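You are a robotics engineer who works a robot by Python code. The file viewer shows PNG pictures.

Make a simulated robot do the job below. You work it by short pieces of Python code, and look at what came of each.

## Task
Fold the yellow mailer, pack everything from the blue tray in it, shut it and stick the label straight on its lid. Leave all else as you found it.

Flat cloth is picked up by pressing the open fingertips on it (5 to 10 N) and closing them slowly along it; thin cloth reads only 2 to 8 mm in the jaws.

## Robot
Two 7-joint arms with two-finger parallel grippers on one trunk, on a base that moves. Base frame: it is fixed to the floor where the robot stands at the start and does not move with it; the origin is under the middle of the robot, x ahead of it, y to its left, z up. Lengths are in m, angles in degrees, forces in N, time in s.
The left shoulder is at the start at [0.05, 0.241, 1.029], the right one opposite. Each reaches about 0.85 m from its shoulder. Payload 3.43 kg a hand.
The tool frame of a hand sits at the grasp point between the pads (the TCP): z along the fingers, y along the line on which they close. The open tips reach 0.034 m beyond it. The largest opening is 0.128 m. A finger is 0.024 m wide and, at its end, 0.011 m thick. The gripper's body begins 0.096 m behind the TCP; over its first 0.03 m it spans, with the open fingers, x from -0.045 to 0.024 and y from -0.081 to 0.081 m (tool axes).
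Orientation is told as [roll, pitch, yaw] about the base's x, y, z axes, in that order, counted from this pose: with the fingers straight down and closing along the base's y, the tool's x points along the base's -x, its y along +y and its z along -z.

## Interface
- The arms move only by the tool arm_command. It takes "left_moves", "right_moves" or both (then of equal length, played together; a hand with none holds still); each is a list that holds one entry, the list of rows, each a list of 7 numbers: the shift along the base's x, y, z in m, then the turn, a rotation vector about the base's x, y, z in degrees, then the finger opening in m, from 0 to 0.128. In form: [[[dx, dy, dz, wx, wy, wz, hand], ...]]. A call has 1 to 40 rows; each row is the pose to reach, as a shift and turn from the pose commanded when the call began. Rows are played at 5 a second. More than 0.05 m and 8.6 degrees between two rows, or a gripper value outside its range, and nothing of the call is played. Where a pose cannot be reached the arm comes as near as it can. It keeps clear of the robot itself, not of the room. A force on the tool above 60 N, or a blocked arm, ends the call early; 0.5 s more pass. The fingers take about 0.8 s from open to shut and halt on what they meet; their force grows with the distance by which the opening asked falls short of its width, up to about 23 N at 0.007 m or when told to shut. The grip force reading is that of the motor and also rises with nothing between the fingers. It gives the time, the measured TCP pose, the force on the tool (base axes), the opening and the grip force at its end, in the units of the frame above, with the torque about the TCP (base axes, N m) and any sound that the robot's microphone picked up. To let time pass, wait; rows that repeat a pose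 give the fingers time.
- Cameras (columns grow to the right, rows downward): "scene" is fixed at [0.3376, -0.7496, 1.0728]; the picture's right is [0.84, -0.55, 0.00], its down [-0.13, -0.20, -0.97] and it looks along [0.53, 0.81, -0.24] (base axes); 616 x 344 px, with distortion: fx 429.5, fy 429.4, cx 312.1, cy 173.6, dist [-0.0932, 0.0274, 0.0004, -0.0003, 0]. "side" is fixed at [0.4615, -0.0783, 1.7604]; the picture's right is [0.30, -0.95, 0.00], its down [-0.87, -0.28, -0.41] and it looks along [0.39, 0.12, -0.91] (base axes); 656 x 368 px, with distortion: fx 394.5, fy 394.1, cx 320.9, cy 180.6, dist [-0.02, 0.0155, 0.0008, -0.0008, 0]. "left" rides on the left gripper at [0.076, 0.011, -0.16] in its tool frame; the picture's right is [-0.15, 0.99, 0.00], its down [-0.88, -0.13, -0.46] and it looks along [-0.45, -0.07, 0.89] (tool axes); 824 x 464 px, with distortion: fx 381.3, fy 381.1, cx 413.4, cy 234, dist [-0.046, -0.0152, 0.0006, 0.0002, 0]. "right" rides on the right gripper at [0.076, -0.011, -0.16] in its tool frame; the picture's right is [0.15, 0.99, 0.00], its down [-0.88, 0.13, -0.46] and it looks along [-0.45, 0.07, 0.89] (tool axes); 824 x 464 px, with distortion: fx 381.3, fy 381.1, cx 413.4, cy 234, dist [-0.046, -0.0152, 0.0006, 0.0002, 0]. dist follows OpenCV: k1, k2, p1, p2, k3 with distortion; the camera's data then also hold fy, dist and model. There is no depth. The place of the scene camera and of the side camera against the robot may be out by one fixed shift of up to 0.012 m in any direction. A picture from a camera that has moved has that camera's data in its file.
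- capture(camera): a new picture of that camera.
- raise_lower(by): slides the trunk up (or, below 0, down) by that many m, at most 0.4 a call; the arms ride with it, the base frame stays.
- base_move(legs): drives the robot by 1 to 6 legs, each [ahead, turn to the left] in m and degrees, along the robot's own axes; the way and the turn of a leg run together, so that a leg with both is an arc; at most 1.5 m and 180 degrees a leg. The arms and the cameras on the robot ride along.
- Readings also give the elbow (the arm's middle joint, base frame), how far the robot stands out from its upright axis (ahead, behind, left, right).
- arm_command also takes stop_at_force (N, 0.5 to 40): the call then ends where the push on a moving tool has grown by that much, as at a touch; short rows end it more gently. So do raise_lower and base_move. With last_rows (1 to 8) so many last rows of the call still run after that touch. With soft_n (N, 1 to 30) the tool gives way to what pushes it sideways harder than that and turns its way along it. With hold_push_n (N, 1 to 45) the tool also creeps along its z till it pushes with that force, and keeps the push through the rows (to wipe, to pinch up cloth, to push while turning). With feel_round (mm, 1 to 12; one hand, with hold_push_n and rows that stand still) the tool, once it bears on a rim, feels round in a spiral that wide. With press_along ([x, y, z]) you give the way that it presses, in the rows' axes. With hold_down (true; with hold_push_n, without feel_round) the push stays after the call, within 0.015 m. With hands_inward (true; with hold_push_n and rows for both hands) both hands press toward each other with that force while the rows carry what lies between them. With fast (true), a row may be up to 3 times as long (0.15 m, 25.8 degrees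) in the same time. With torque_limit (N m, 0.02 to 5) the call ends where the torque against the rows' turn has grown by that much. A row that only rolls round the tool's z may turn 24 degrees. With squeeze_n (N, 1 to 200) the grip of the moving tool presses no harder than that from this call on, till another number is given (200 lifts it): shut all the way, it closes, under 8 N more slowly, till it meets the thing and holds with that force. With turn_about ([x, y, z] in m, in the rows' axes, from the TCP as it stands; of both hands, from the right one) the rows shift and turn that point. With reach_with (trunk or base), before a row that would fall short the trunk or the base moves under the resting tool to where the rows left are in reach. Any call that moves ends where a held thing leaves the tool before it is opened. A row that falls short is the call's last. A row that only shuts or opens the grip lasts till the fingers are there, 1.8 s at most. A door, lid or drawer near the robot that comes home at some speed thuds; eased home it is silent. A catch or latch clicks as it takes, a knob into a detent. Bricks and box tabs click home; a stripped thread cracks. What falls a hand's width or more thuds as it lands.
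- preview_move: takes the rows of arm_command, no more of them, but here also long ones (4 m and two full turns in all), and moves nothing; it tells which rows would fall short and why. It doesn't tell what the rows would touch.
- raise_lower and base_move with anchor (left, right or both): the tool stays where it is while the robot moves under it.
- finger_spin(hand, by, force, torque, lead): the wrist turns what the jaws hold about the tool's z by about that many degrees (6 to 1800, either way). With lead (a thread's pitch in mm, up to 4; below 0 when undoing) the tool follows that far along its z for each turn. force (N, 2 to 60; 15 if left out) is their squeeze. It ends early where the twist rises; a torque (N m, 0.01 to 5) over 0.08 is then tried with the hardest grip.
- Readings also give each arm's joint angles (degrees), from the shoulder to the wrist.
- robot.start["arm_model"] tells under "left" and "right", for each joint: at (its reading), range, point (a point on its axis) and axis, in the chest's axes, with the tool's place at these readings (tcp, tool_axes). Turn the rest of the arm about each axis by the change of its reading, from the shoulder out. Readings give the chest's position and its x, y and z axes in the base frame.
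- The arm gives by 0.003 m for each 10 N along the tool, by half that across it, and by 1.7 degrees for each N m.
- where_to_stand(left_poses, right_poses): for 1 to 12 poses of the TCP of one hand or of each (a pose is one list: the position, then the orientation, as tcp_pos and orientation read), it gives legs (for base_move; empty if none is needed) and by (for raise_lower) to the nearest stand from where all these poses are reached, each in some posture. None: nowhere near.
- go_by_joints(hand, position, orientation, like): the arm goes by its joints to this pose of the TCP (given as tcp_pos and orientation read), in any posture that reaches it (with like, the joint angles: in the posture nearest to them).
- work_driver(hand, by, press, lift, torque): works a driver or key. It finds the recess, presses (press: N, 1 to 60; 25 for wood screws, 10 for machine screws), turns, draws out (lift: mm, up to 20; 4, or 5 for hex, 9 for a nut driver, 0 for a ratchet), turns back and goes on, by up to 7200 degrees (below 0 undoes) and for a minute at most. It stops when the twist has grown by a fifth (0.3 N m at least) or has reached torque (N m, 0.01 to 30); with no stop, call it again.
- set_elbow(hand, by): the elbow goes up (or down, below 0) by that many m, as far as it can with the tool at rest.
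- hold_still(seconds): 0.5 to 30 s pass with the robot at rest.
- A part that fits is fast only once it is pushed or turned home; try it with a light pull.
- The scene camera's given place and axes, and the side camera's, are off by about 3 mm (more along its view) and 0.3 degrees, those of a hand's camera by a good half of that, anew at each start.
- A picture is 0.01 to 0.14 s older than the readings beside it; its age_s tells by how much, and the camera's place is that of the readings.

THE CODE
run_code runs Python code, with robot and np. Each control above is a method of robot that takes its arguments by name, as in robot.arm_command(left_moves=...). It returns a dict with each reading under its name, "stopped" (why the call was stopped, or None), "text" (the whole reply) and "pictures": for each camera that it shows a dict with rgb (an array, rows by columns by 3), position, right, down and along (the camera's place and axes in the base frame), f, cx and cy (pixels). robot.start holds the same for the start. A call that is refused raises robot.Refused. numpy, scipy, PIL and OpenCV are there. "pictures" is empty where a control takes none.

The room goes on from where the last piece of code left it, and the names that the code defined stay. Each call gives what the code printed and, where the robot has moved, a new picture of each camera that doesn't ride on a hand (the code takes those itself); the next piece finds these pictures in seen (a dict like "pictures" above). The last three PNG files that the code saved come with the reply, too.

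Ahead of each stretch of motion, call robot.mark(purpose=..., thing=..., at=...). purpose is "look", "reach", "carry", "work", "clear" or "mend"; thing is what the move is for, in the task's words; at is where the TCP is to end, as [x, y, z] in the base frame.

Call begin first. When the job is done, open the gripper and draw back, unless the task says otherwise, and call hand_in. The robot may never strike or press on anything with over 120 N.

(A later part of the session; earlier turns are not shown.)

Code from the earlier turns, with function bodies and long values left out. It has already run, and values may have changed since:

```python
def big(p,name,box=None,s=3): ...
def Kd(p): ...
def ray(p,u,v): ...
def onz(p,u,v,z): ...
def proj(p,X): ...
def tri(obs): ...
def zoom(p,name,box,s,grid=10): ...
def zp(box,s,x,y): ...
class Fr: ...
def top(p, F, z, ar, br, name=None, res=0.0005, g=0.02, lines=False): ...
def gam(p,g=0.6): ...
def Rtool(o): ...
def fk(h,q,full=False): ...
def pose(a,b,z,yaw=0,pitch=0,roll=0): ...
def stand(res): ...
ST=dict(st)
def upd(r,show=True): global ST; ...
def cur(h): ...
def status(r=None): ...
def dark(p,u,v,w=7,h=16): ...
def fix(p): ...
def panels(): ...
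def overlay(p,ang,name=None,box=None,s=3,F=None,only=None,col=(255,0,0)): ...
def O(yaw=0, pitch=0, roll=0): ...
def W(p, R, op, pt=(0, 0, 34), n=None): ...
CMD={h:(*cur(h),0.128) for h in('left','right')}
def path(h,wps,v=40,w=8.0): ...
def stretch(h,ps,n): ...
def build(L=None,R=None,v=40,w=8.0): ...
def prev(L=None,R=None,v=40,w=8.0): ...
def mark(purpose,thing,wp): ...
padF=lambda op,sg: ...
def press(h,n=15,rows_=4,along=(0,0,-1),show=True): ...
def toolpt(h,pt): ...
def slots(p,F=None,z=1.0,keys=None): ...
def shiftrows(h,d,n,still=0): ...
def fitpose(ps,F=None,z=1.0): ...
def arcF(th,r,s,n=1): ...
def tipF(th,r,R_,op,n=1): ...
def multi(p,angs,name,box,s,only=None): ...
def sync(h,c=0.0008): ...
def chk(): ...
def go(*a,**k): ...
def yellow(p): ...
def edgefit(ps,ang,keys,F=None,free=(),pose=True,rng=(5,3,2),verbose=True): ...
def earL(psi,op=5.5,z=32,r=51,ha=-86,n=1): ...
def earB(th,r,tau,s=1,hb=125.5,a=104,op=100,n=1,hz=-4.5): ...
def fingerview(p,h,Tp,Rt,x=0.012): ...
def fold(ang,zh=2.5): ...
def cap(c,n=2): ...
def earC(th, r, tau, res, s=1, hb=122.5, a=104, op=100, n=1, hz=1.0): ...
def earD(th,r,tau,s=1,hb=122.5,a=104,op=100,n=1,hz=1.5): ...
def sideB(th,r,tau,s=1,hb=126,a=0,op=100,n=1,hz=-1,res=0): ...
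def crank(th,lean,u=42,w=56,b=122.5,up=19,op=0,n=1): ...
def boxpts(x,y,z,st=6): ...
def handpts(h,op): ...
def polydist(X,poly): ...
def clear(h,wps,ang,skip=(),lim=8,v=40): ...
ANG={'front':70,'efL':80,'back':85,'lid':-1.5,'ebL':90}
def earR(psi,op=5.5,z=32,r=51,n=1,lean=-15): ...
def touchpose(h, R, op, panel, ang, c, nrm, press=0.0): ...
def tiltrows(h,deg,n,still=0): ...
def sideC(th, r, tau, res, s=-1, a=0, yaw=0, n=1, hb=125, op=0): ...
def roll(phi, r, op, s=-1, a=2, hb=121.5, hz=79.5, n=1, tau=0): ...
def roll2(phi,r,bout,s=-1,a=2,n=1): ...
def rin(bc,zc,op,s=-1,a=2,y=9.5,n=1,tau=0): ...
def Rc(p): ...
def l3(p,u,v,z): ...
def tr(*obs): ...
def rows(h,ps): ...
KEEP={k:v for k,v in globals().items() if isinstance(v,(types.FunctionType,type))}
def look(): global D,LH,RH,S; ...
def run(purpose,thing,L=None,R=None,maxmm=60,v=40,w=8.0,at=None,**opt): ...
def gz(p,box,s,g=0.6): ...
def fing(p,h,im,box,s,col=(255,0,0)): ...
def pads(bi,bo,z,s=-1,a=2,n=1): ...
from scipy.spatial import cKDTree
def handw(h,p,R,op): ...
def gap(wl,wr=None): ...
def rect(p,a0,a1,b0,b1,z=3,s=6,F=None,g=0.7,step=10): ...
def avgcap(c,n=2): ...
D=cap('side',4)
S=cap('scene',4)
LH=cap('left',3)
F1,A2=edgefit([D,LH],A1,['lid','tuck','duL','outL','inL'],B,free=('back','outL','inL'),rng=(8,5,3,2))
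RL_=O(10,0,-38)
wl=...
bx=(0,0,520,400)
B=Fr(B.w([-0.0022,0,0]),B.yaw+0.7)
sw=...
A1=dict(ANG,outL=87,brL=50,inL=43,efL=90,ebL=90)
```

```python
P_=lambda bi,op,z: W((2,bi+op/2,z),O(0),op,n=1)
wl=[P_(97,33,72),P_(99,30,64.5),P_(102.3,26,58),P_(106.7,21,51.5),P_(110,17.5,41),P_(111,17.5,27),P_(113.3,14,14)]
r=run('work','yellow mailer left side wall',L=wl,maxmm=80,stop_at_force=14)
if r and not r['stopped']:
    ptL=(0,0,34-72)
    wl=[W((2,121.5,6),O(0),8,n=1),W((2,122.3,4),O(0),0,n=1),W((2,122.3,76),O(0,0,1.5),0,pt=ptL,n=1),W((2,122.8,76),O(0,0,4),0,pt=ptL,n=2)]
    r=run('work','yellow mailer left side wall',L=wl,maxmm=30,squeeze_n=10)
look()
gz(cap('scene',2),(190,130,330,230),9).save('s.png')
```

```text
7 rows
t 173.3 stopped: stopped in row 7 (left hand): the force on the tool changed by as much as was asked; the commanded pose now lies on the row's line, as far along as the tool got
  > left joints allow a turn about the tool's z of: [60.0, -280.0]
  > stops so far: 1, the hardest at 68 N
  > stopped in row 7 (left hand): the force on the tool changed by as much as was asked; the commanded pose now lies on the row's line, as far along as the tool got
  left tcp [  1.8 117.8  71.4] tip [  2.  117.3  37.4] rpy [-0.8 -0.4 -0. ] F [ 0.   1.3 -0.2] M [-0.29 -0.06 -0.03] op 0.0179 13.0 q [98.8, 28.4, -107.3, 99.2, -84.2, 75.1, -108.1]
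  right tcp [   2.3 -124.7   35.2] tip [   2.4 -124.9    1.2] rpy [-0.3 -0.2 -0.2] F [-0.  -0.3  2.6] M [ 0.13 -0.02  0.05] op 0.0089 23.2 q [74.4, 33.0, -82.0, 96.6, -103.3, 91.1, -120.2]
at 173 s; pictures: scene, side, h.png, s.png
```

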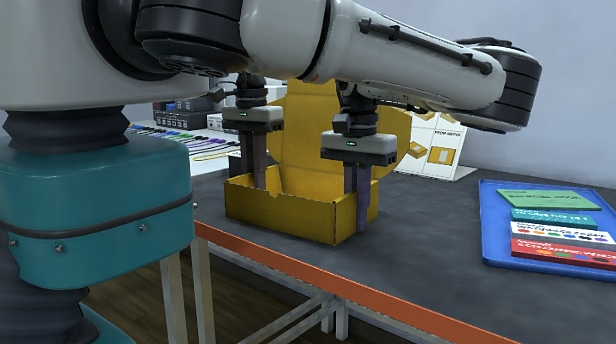

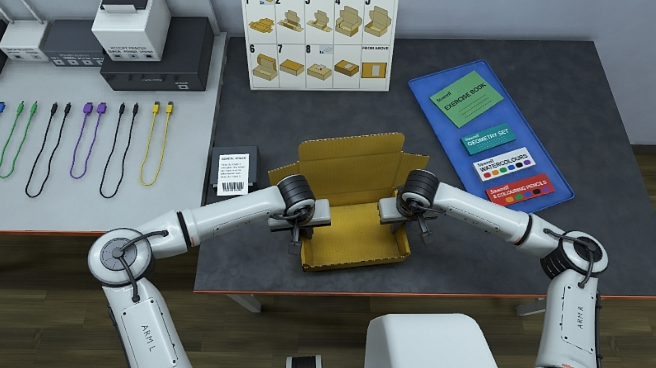

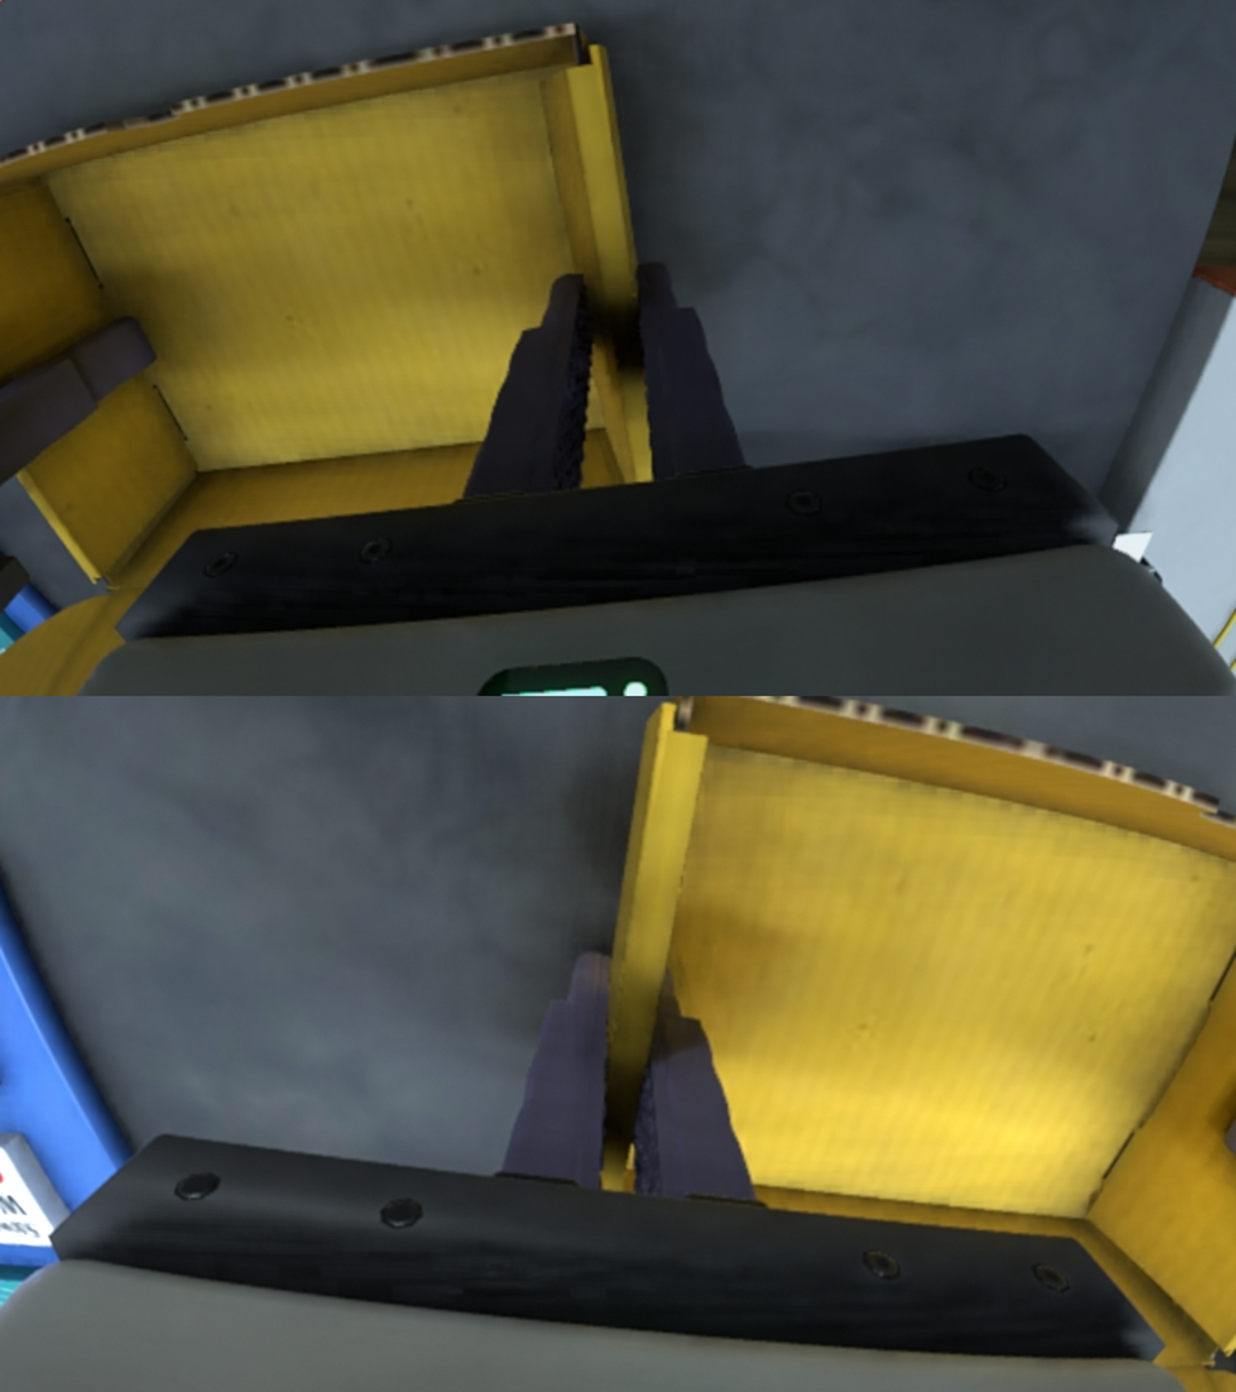

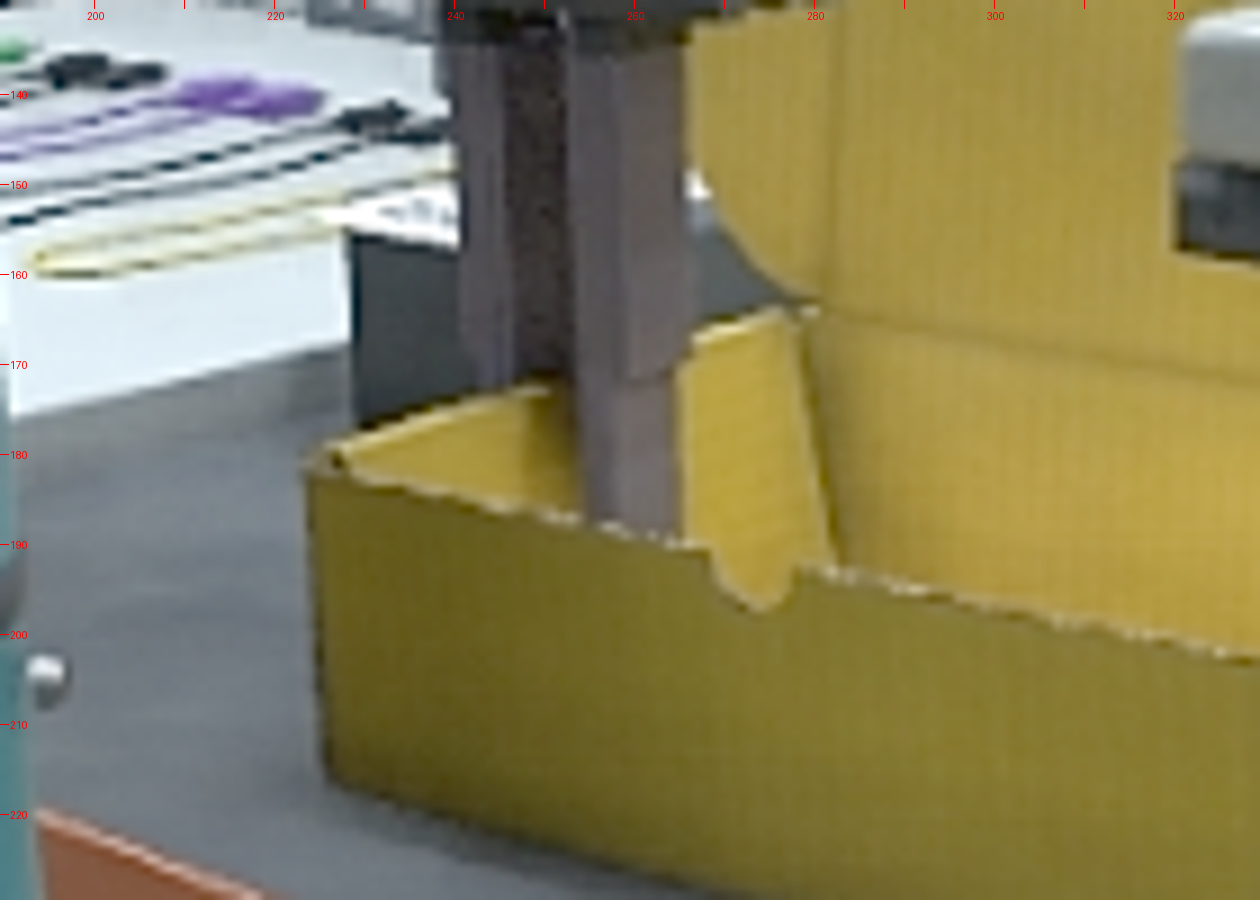

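```python
p,R=cur('left'); CMD['left']=(p,R,0.014)
wl=[W((2,120.5,39),O(0),8,n=1),W((2,122,39.5),O(0),0,n=1),W((2,122.3,39.5),O(0),0,n=1)]
r=run('work','yellow mailer left side wall',L=wl,maxmm=20,squeeze_n=200)
if ST['left_opening']<0.0108:
    ptL=(0,0,34-72)
    wl=[W((2,122.3,36),O(0),0,n=1),W((2,122.3,1),O(0),0,n=3),W((2,122.3,74),O(0,0,1.5),0,pt=ptL,n=1),W((2,122.8,76),O(0,0,4),0,pt=ptL,n=2)]
    r=run('work','yellow mailer left side wall',L=wl,maxmm=45,squeeze_n=9)
look()
gz(cap('scene',2),(190,130,330,230),9).save('s.png')
```

```text
3 rows
t 174.0 stopped: None
  > left joints allow a turn about the tool's z of: [60.0, -290.0]
  > stops so far: 1, the hardest at 68 N
  left tcp [  2.  119.7  72.7] tip [  2.1 119.4  38.7] rpy [-0.5 -0.2 -0. ] F [-0.7 -3.8  0.3] M [-0.59 -0.19  0.06] op 0.0169 22.3 q [99.1, 28.6, -107.3, 99.3, -84.0, 75.5, -108.2]
  right tcp [   2.8 -122.7   35.1] tip [   2.9 -122.7    1.1] rpy [ 0.1 -0.2 -0.2] F [-0.   3.7  1.2] M [0.24 0.05 0.03] op 0.0089 23.4 q [74.3, 33.0, -81.9, 96.7, -103.2, 90.8, -120.1]
at 174 s; pictures: scene, side, h.png, s.png
```

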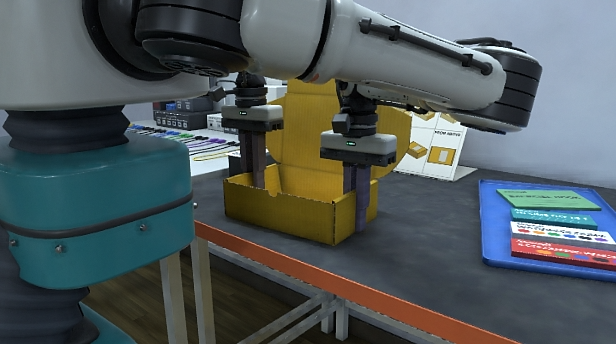

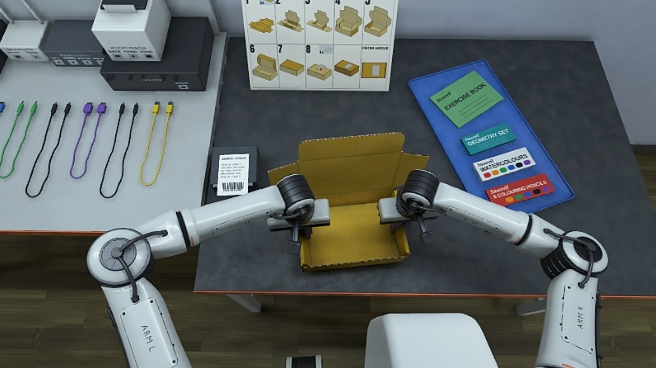

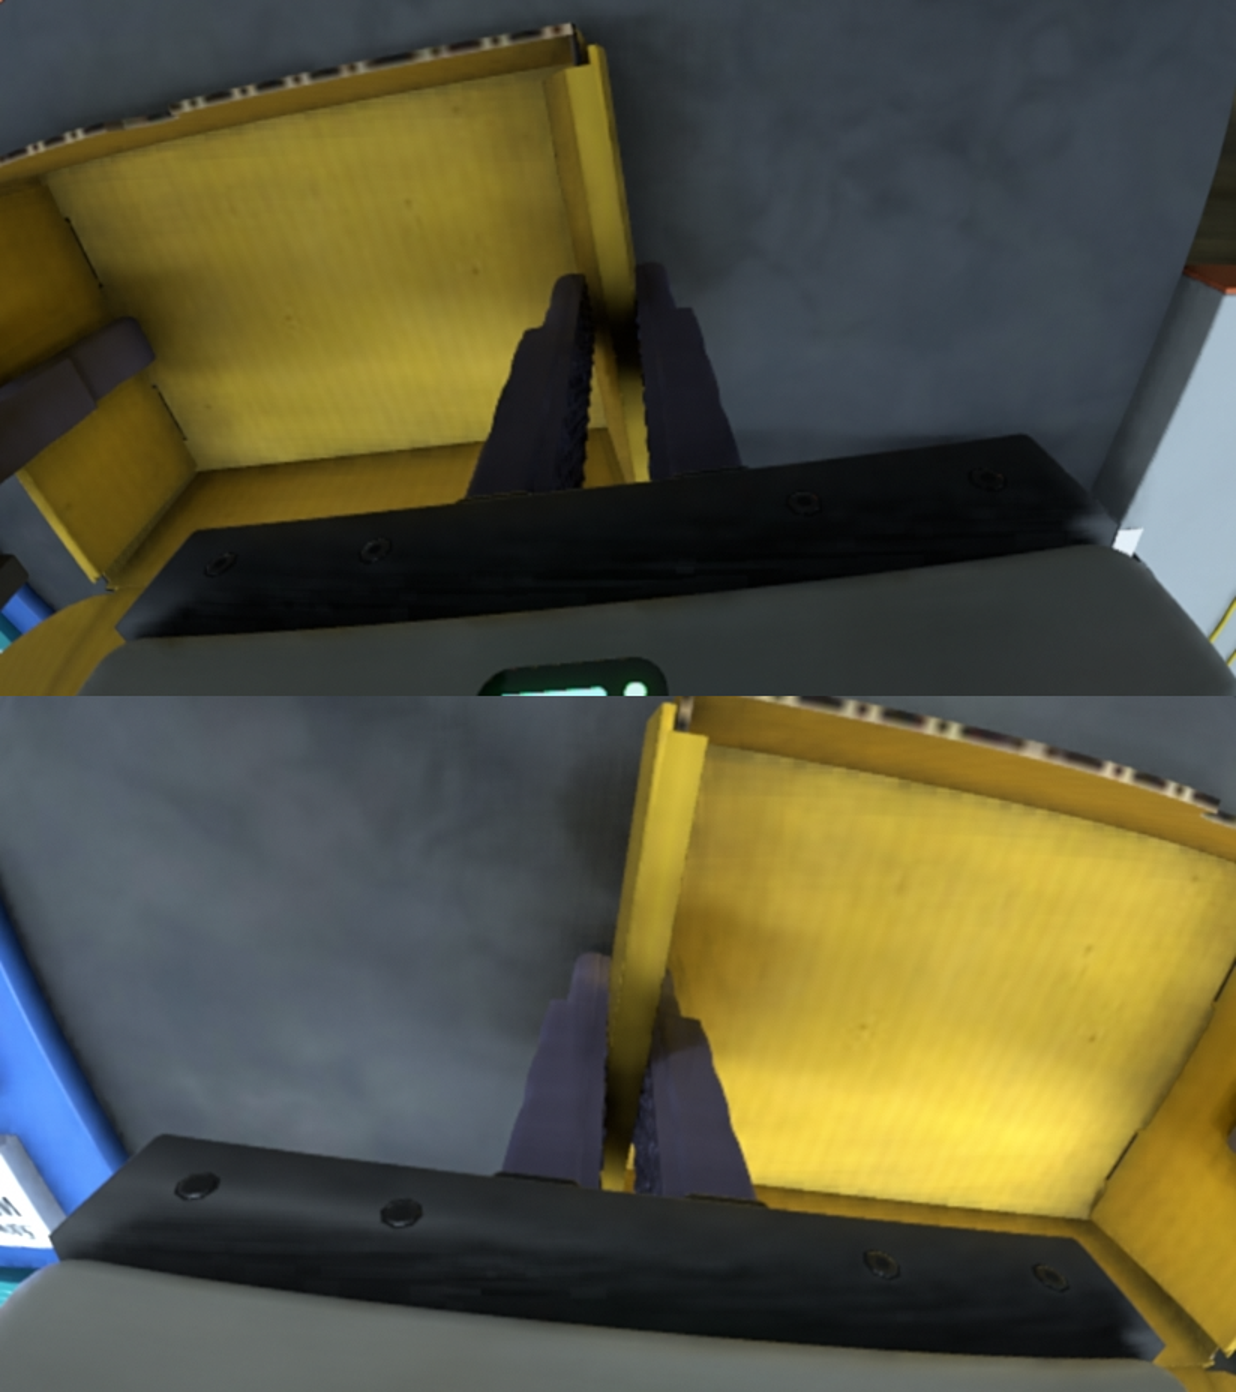

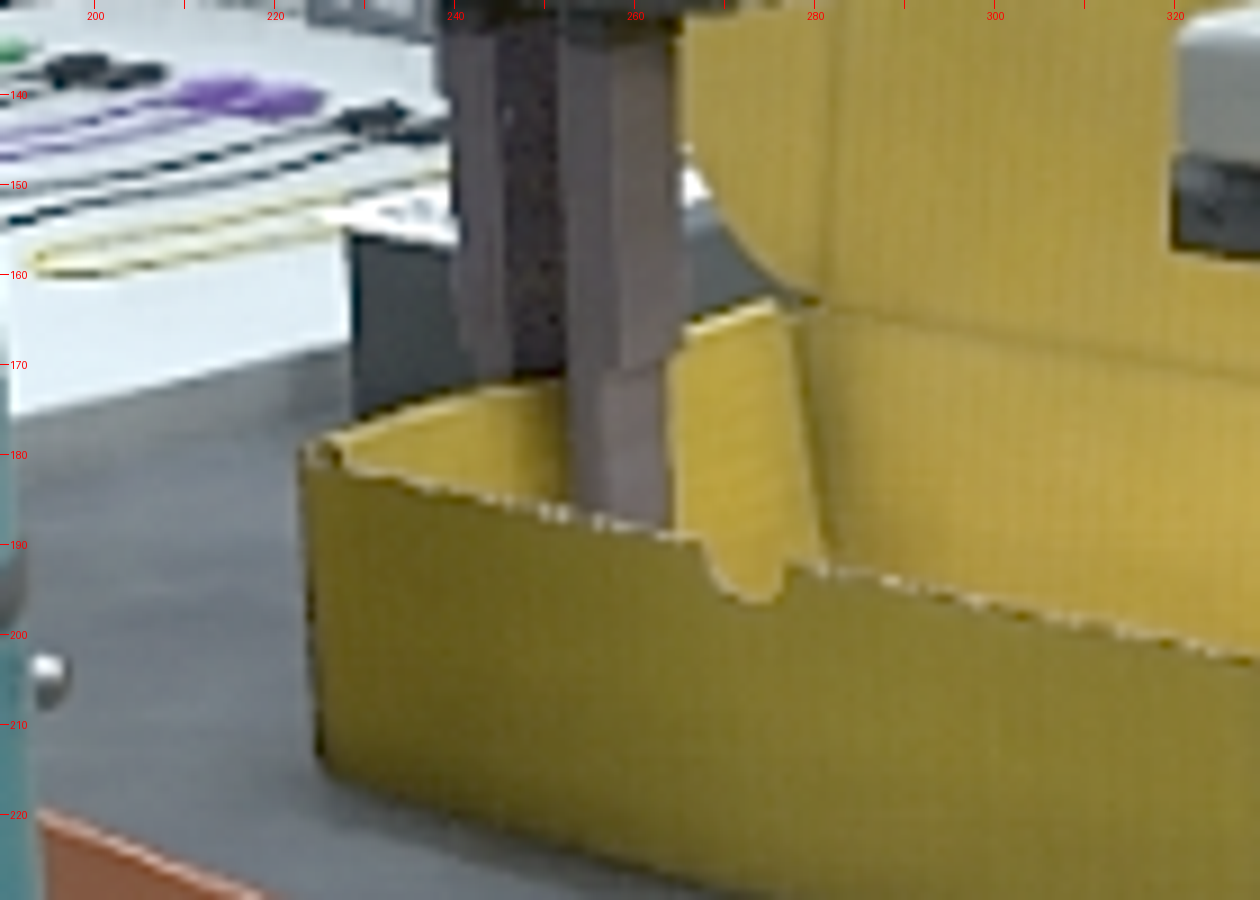

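```python
CMD['left']=(W((2,122.3,39.5),O(0),0)['p'],B.R@O(0),0.0)
wl=[W((2,117,38),O(0),24,n=1),W((2,114.5,24),O(0),28,n=1),W((2,114,4),O(0),28,n=2),W((2,117.5,3.5),O(0),20,n=1),W((2,121,3.5),O(0),10,n=1),W((2,122.3,3.5),O(0),0,n=2)]
r=run('work','yellow mailer left side wall',L=wl,maxmm=45)
look()
gz(cap('scene',2),(190,130,330,230),9).save('s.png')
```

```text
8 rows
t 175.9 stopped: None
  > left joints allow a turn about the tool's z of: [60.0, -280.0]
  > stops so far: 1, the hardest at 68 N
  left tcp [  2.9 120.7  40.6] tip [  2.8 120.9   6.6] rpy [ 0.3  0.1 -0.2] F [-2.2  0.1 11. ] M [-0.06 -0.06  0.04] op 0.0089 19.7 q [95.7, 27.4, -109.0, 97.5, -87.0, 73.5, -108.3]
  right tcp [   2.5 -125.1   35.8] tip [   2.6 -125.4    1.8] rpy [-0.5 -0.2 -0.3] F [ 1.  -1.9  1.7] M [0.07 0.11 0.01] op 0.0089 23.3 q [74.4, 32.9, -82.0, 96.6, -103.3, 91.1, -120.1]
at 176 s; pictures: scene, side, h.png, s.png
```

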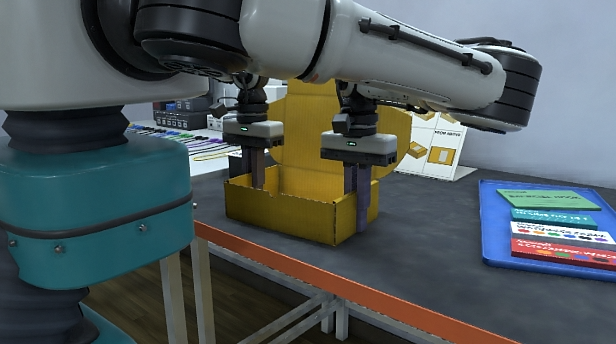

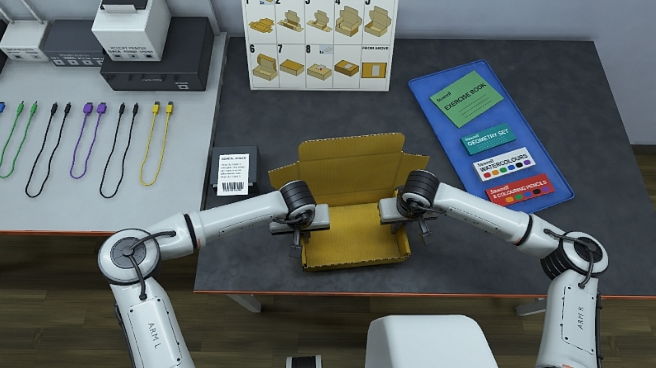

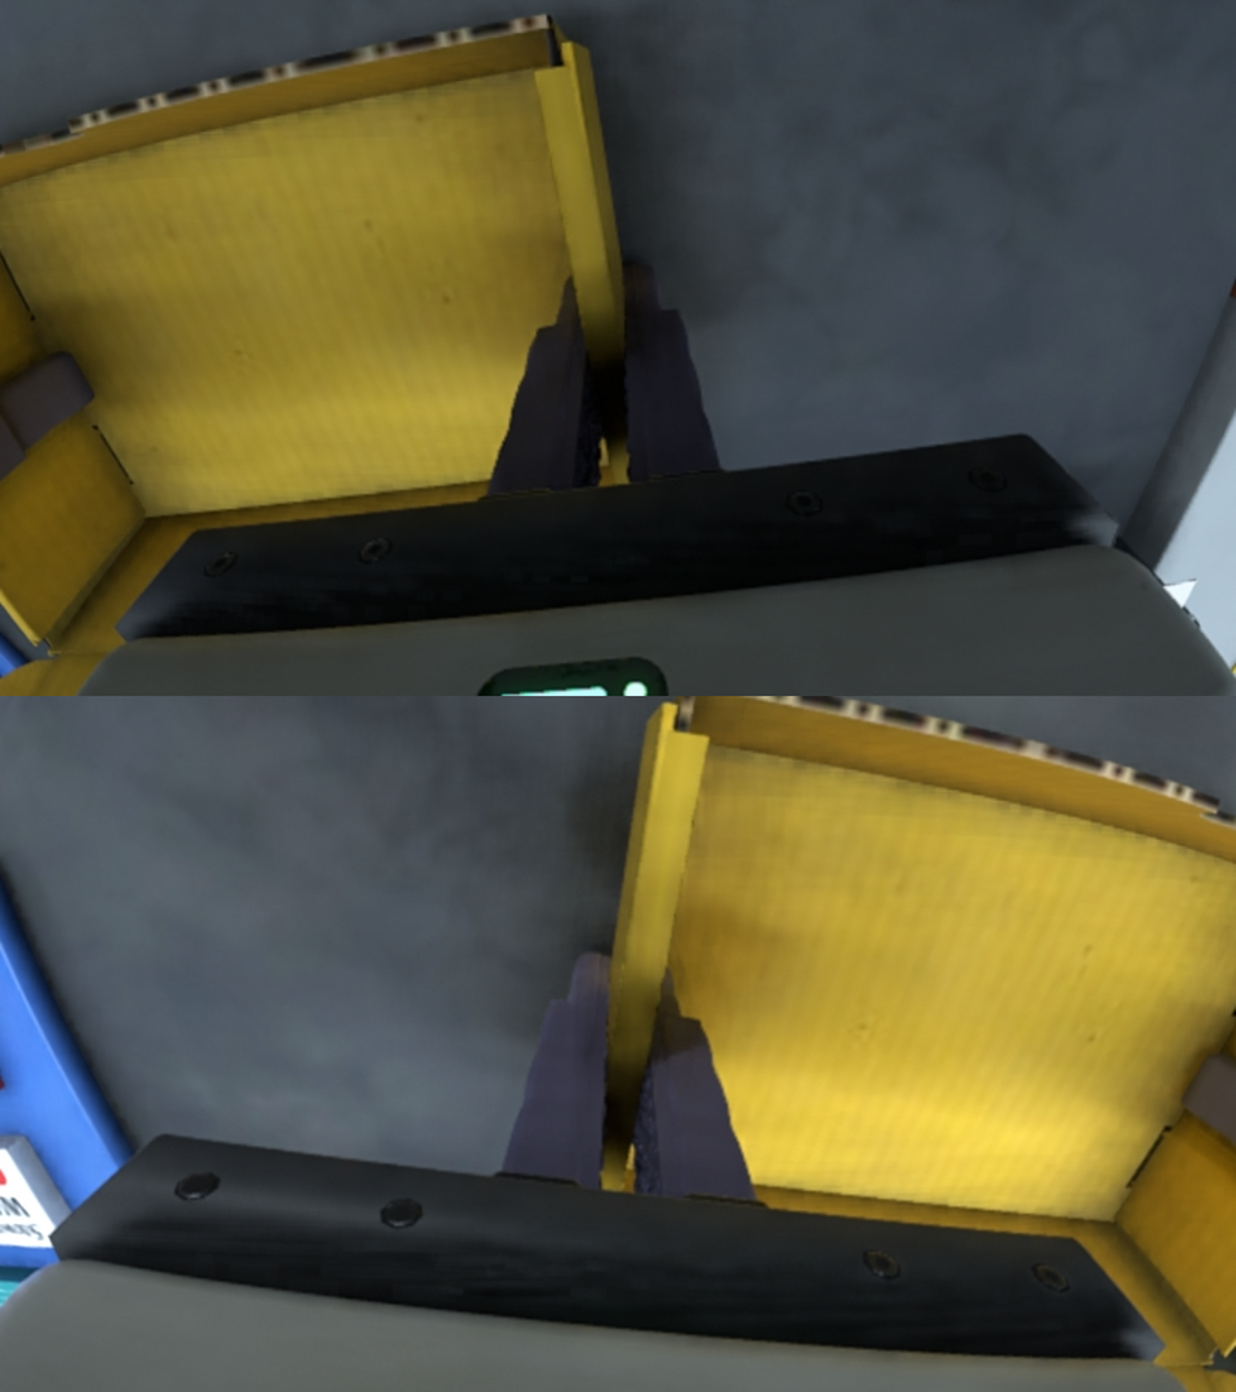

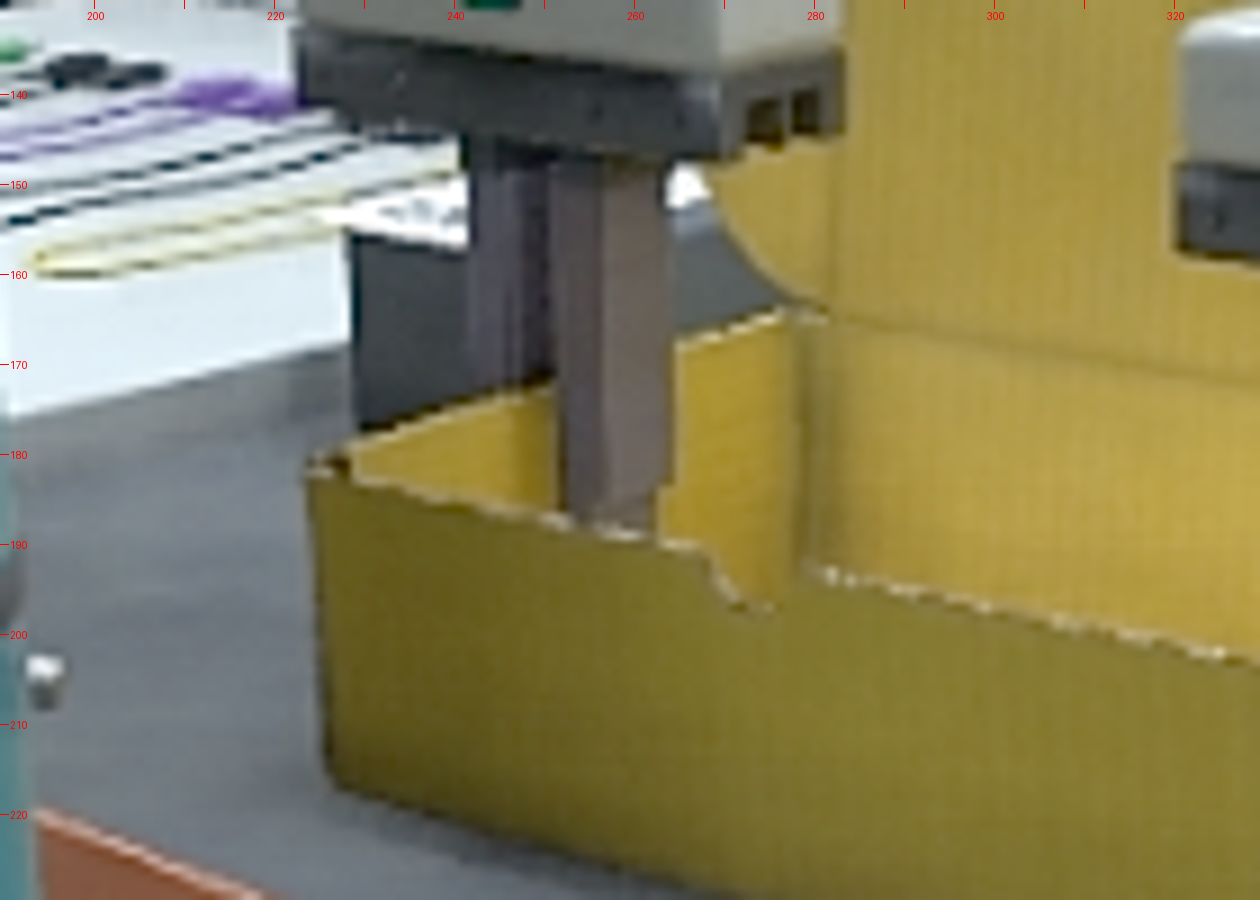

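```python
ptL=(0,0,34-72)
wl=[W((2,122,73),O(0,0,1.5),0,pt=ptL,n=1),W((2,122.5,73.5),O(0,0,3.2),0,pt=ptL,n=1),W((2,123,74),O(0,0,5),0,pt=ptL,n=2)]
r=run('work','yellow mailer left side wall',L=wl,maxmm=20,squeeze_n=9)
look()
gz(cap('scene',2),(190,130,330,230),9).save('s.png')
```

```text
4 rows
t 177.1 stopped: None
  > left joints allow a turn about the tool's z of: [60.0, -280.0]
  > stops so far: 1, the hardest at 68 N
  left tcp [  2.7 122.4  40.8] tip [  2.6 124.8   6.9] rpy [ 4.1  0.3 -0.2] F [-0.3 -6.6 10. ] M [-0.7   0.08  0.  ] op 0.0133 9.6 q [96.2, 24.7, -109.9, 96.1, -87.1, 76.2, -107.1]
  right tcp [   2.9 -122.6   35.1] tip [   3.  -122.8    1.1] rpy [-0.2 -0.2 -0.3] F [0.5 1.5 0.7] M [ 0.15 -0.01 -0.06] op 0.0089 23.2 q [74.4, 32.9, -82.0, 96.6, -103.3, 91.0, -120.0]
at 177 s; pictures: scene, side, h.png, s.png
```

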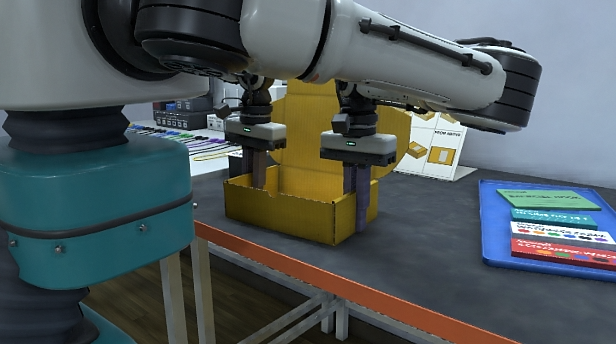

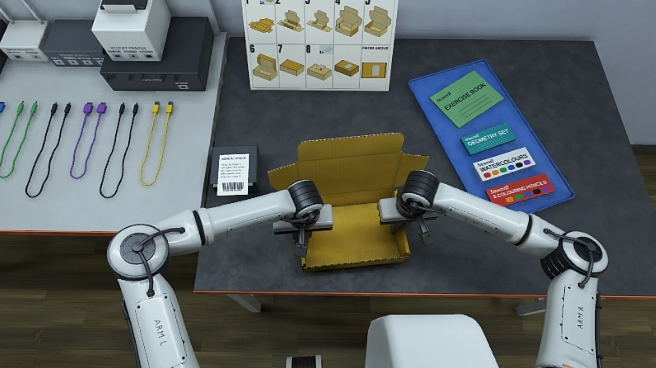

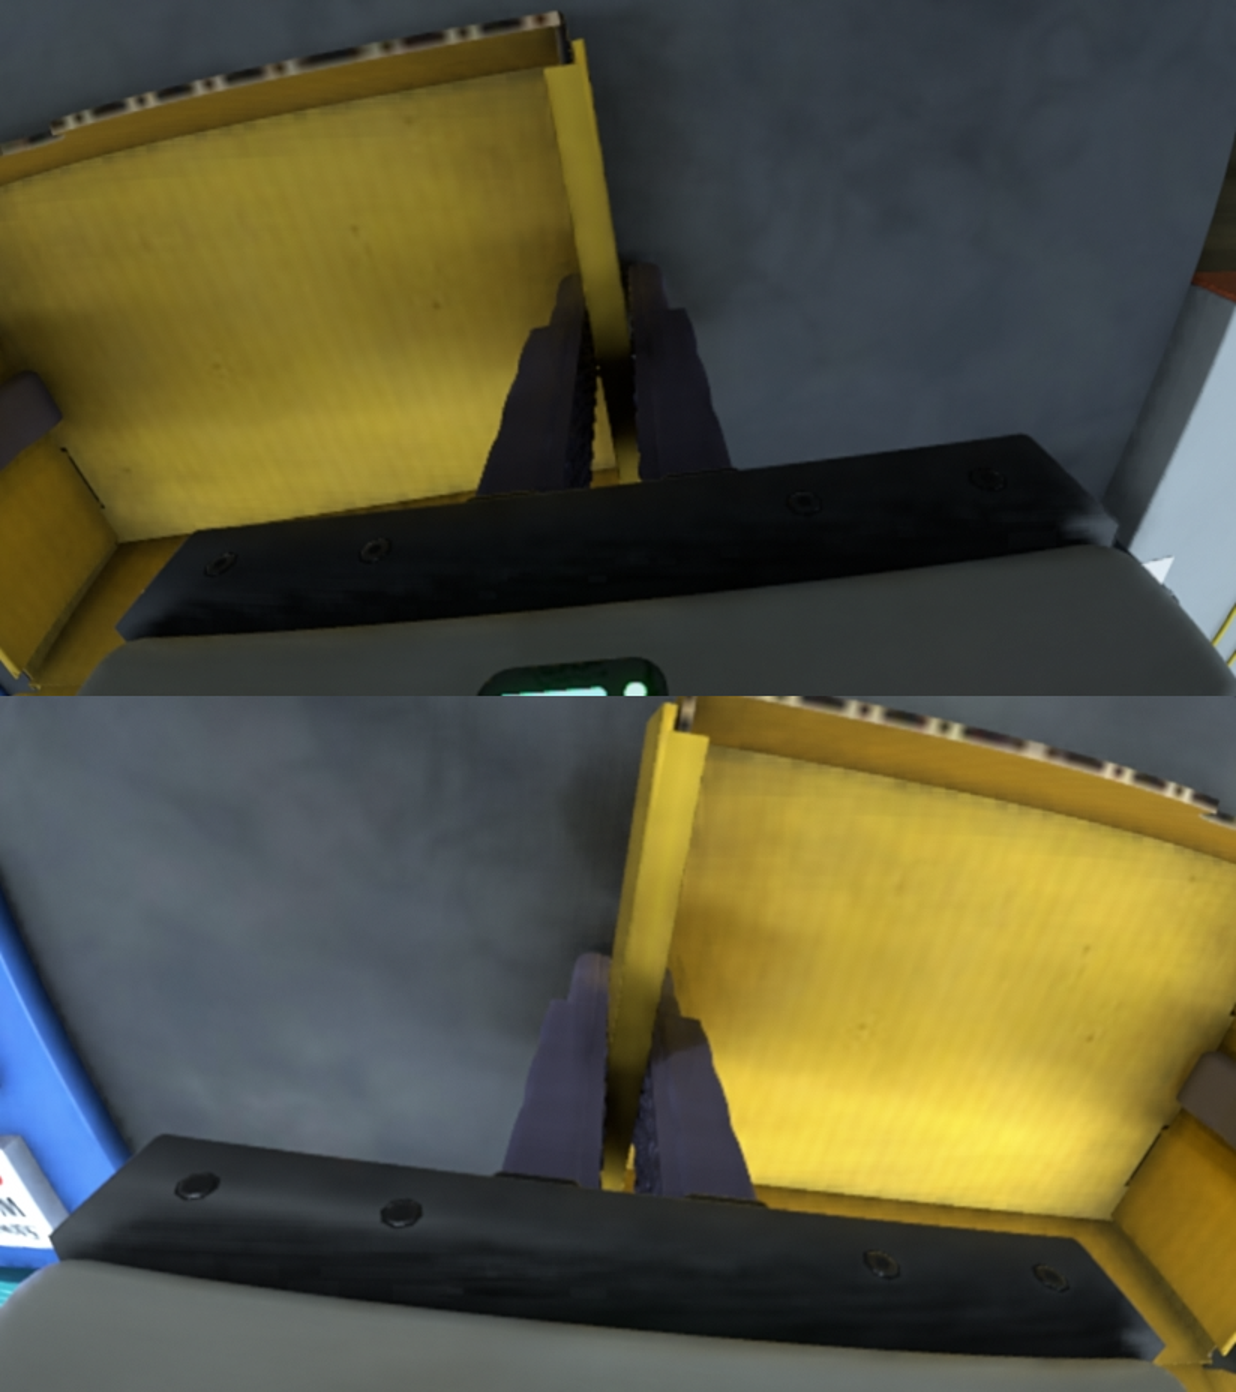

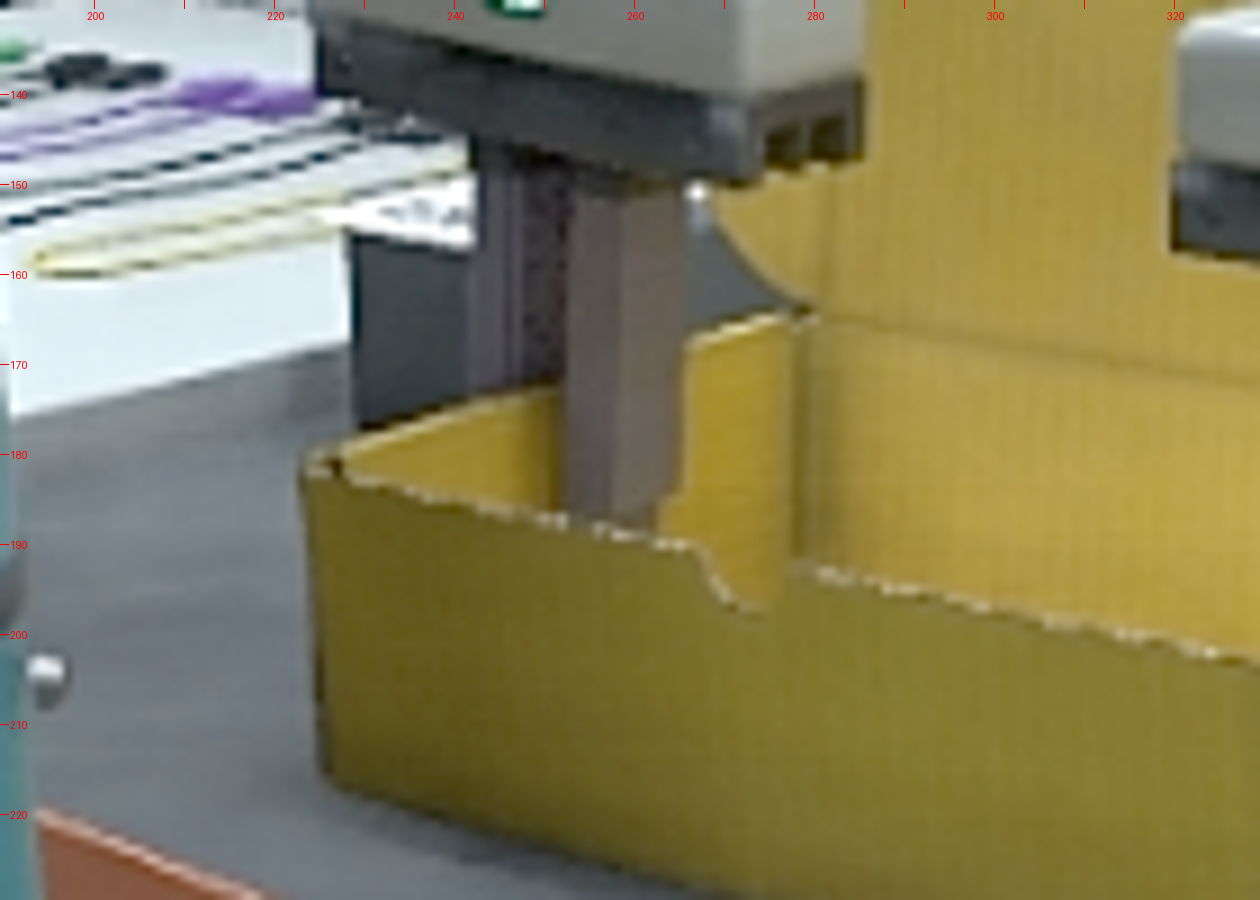

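```python
def gap2(wl,wr,opl=0.012,opr=0.0):
    pl,Rl=cur('left') if wl is None else (wl[0],wl[1]); pr_,Rr=cur('right') if wr is None else (wr[0],wr[1])
    return cKDTree(handw('right',pr_,Rr,opr)).query(handw('left',pl,Rl,opl))[0].min()
KEEP['gap2']=gap2
p,R=cur('right'); CMD['right']=(p-[0,0,0.001],R,0.0); pr=toolpt('right',(0,0,34)); print(pr)
RTR=O(-90,-31,27); PTR=(-3,-9,34)
wr=[W((pr[0],pr[1],2),O(0),24,n=1),W((pr[0],pr[1],48),O(0),26,n=1),W((pr[0],pr[1]+2,92),O(-6),24,n=1),W((-20,-60,116),O(-42,-14,10),10),W((-50,50,118),O(-75,-26,22),0),W((-60,108,104),RTR,0,pt=PTR),W((-60,119,92),RTR,0,pt=PTR,n=1)]
print([round(gap2(None,q)) for q in path('right',wr)], gap2(None,tuple(W((-60,120,74),RTR,0,pt=PTR).values())[:2]))
r=run('reach','yellow mailer left side wall',R=wr,maxmm=300)
look()
gz(cap('right',2),(300,100,560,280),4.5).save('r.png')
```

```text
[   3.  -122.8    1.1]
[74, 76, 86, 82, 80, 79, 80, 78, 74, 61, 44, 28, 18, 17, 20, 24, 26, 19, 15] 19.850010428723195
19 rows
t 181.3 stopped: None
  > right joints allow a turn about the tool's z of: [180.0, -260.0]
  > heard: click, click
  > stops so far: 1, the hardest at 68 N
  left tcp [  1.6 123.3  39.6] tip [  1.6 125.8   5.7] rpy [ 4.2  0.1 -0. ] F [-0.2 -3.6  9.4] M [-0.71  0.02 -0.02] op 0.0134 10.4 q [96.2, 24.9, -110.0, 96.3, -87.3, 76.3, -107.0]
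  right tcp [-71.  104.4 123.6] tip [-53.6 117.8  97.6] rpy [ 30.7  27.3 -90. ] F [-0.4  0.4 -0.3] M [0.01 0.04 0.04] op 0.0001 18.1 q [64.4, 13.0, -77.3, 124.7, -143.5, 89.6, 14.4]
at 181 s; pictures: scene, side, h.png, r.png
```

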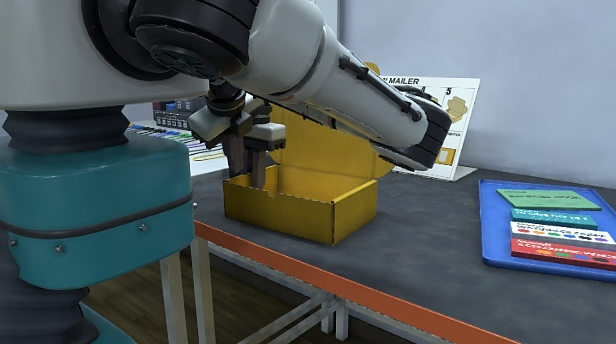

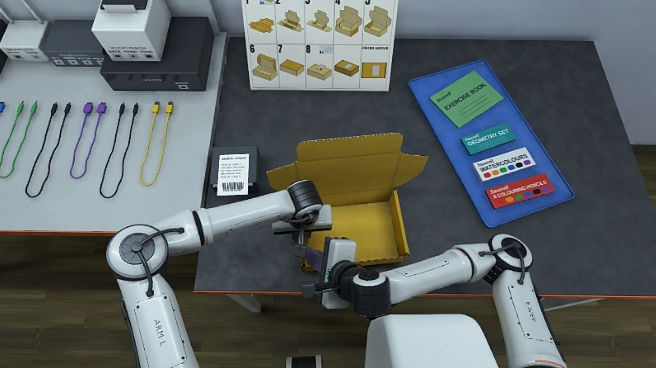

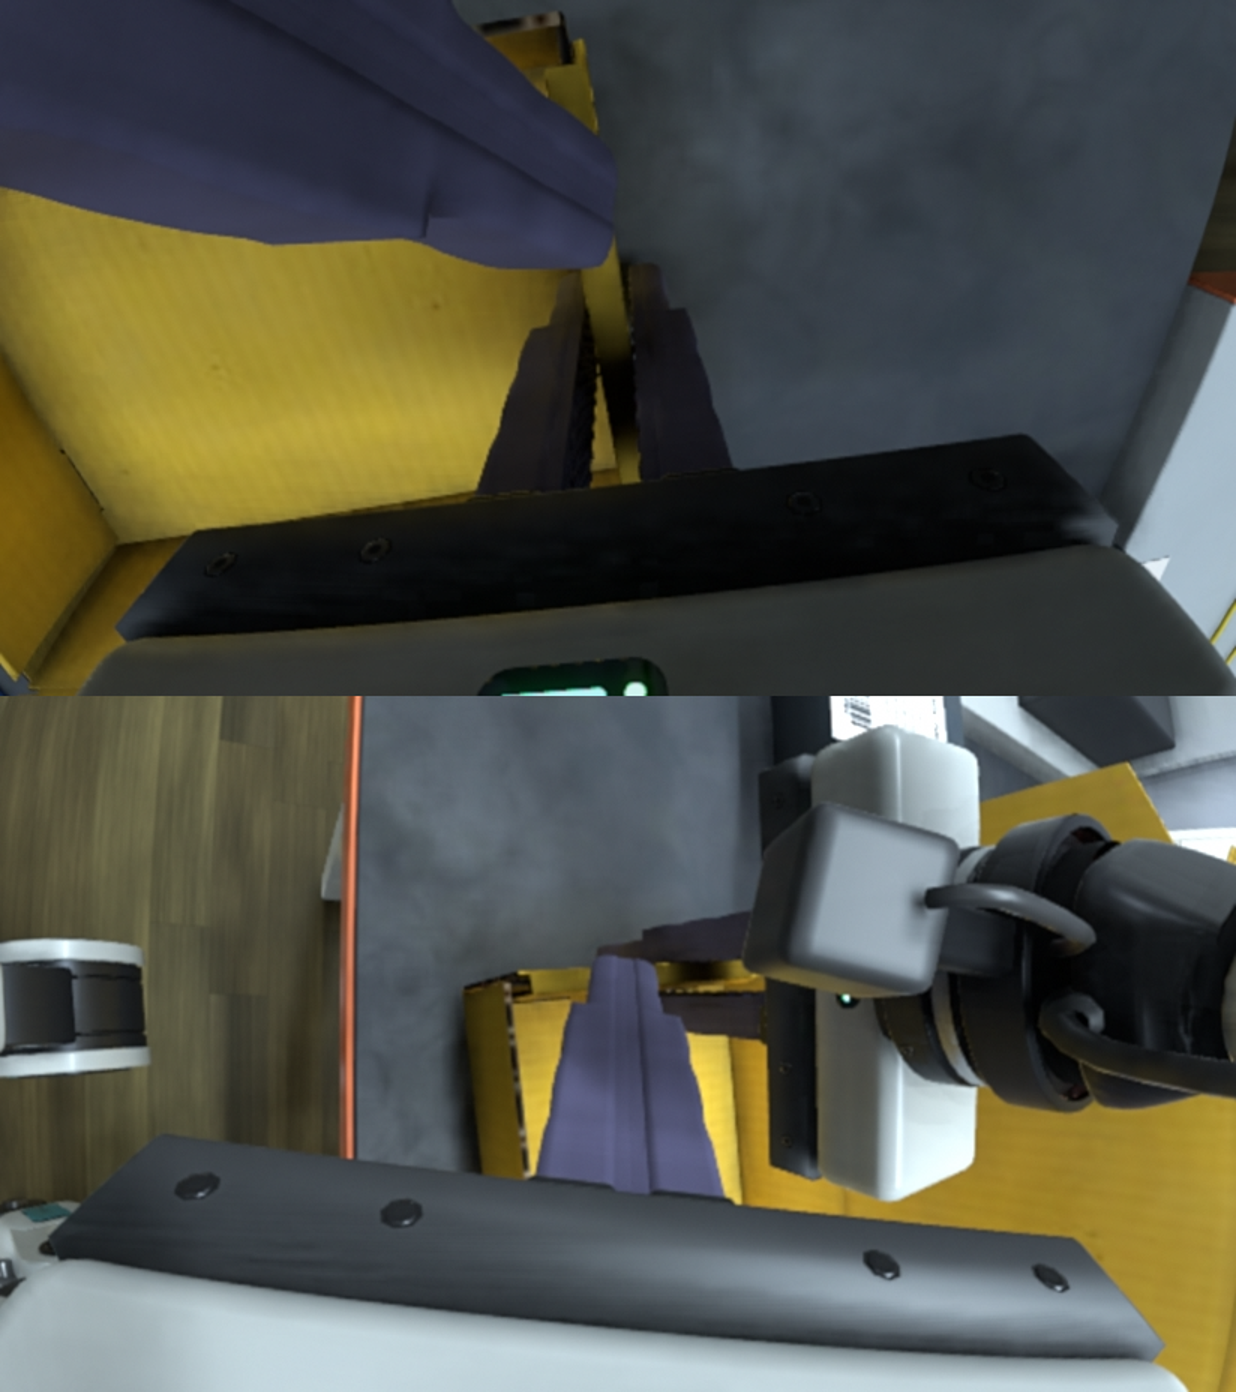

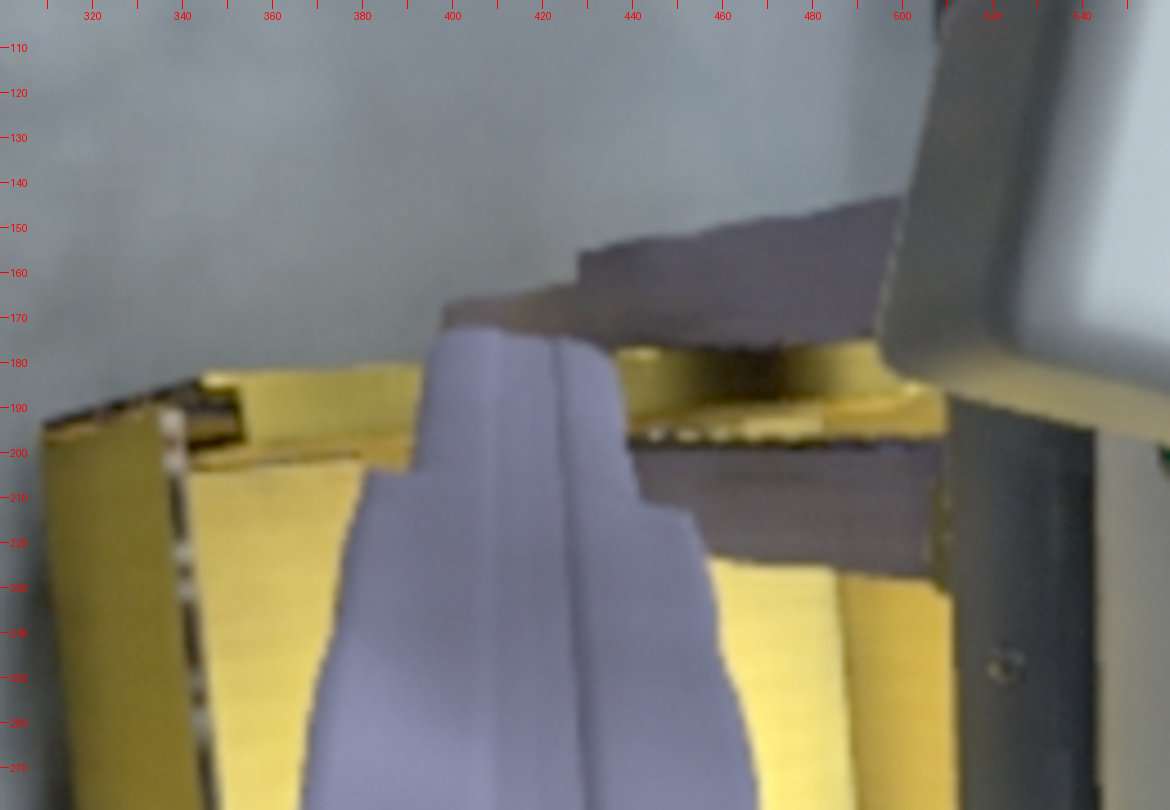

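```python
import inspect
look()
from PIL import Image
Image.fromarray(D['rgb']).resize((1312,736),Image.LANCZOS).save('d.png')
Image.fromarray(S['rgb']).resize((1232,688),Image.LANCZOS).save('s.png')
```

```text
at 181 s; pictures: h.png, d.png, s.png
```

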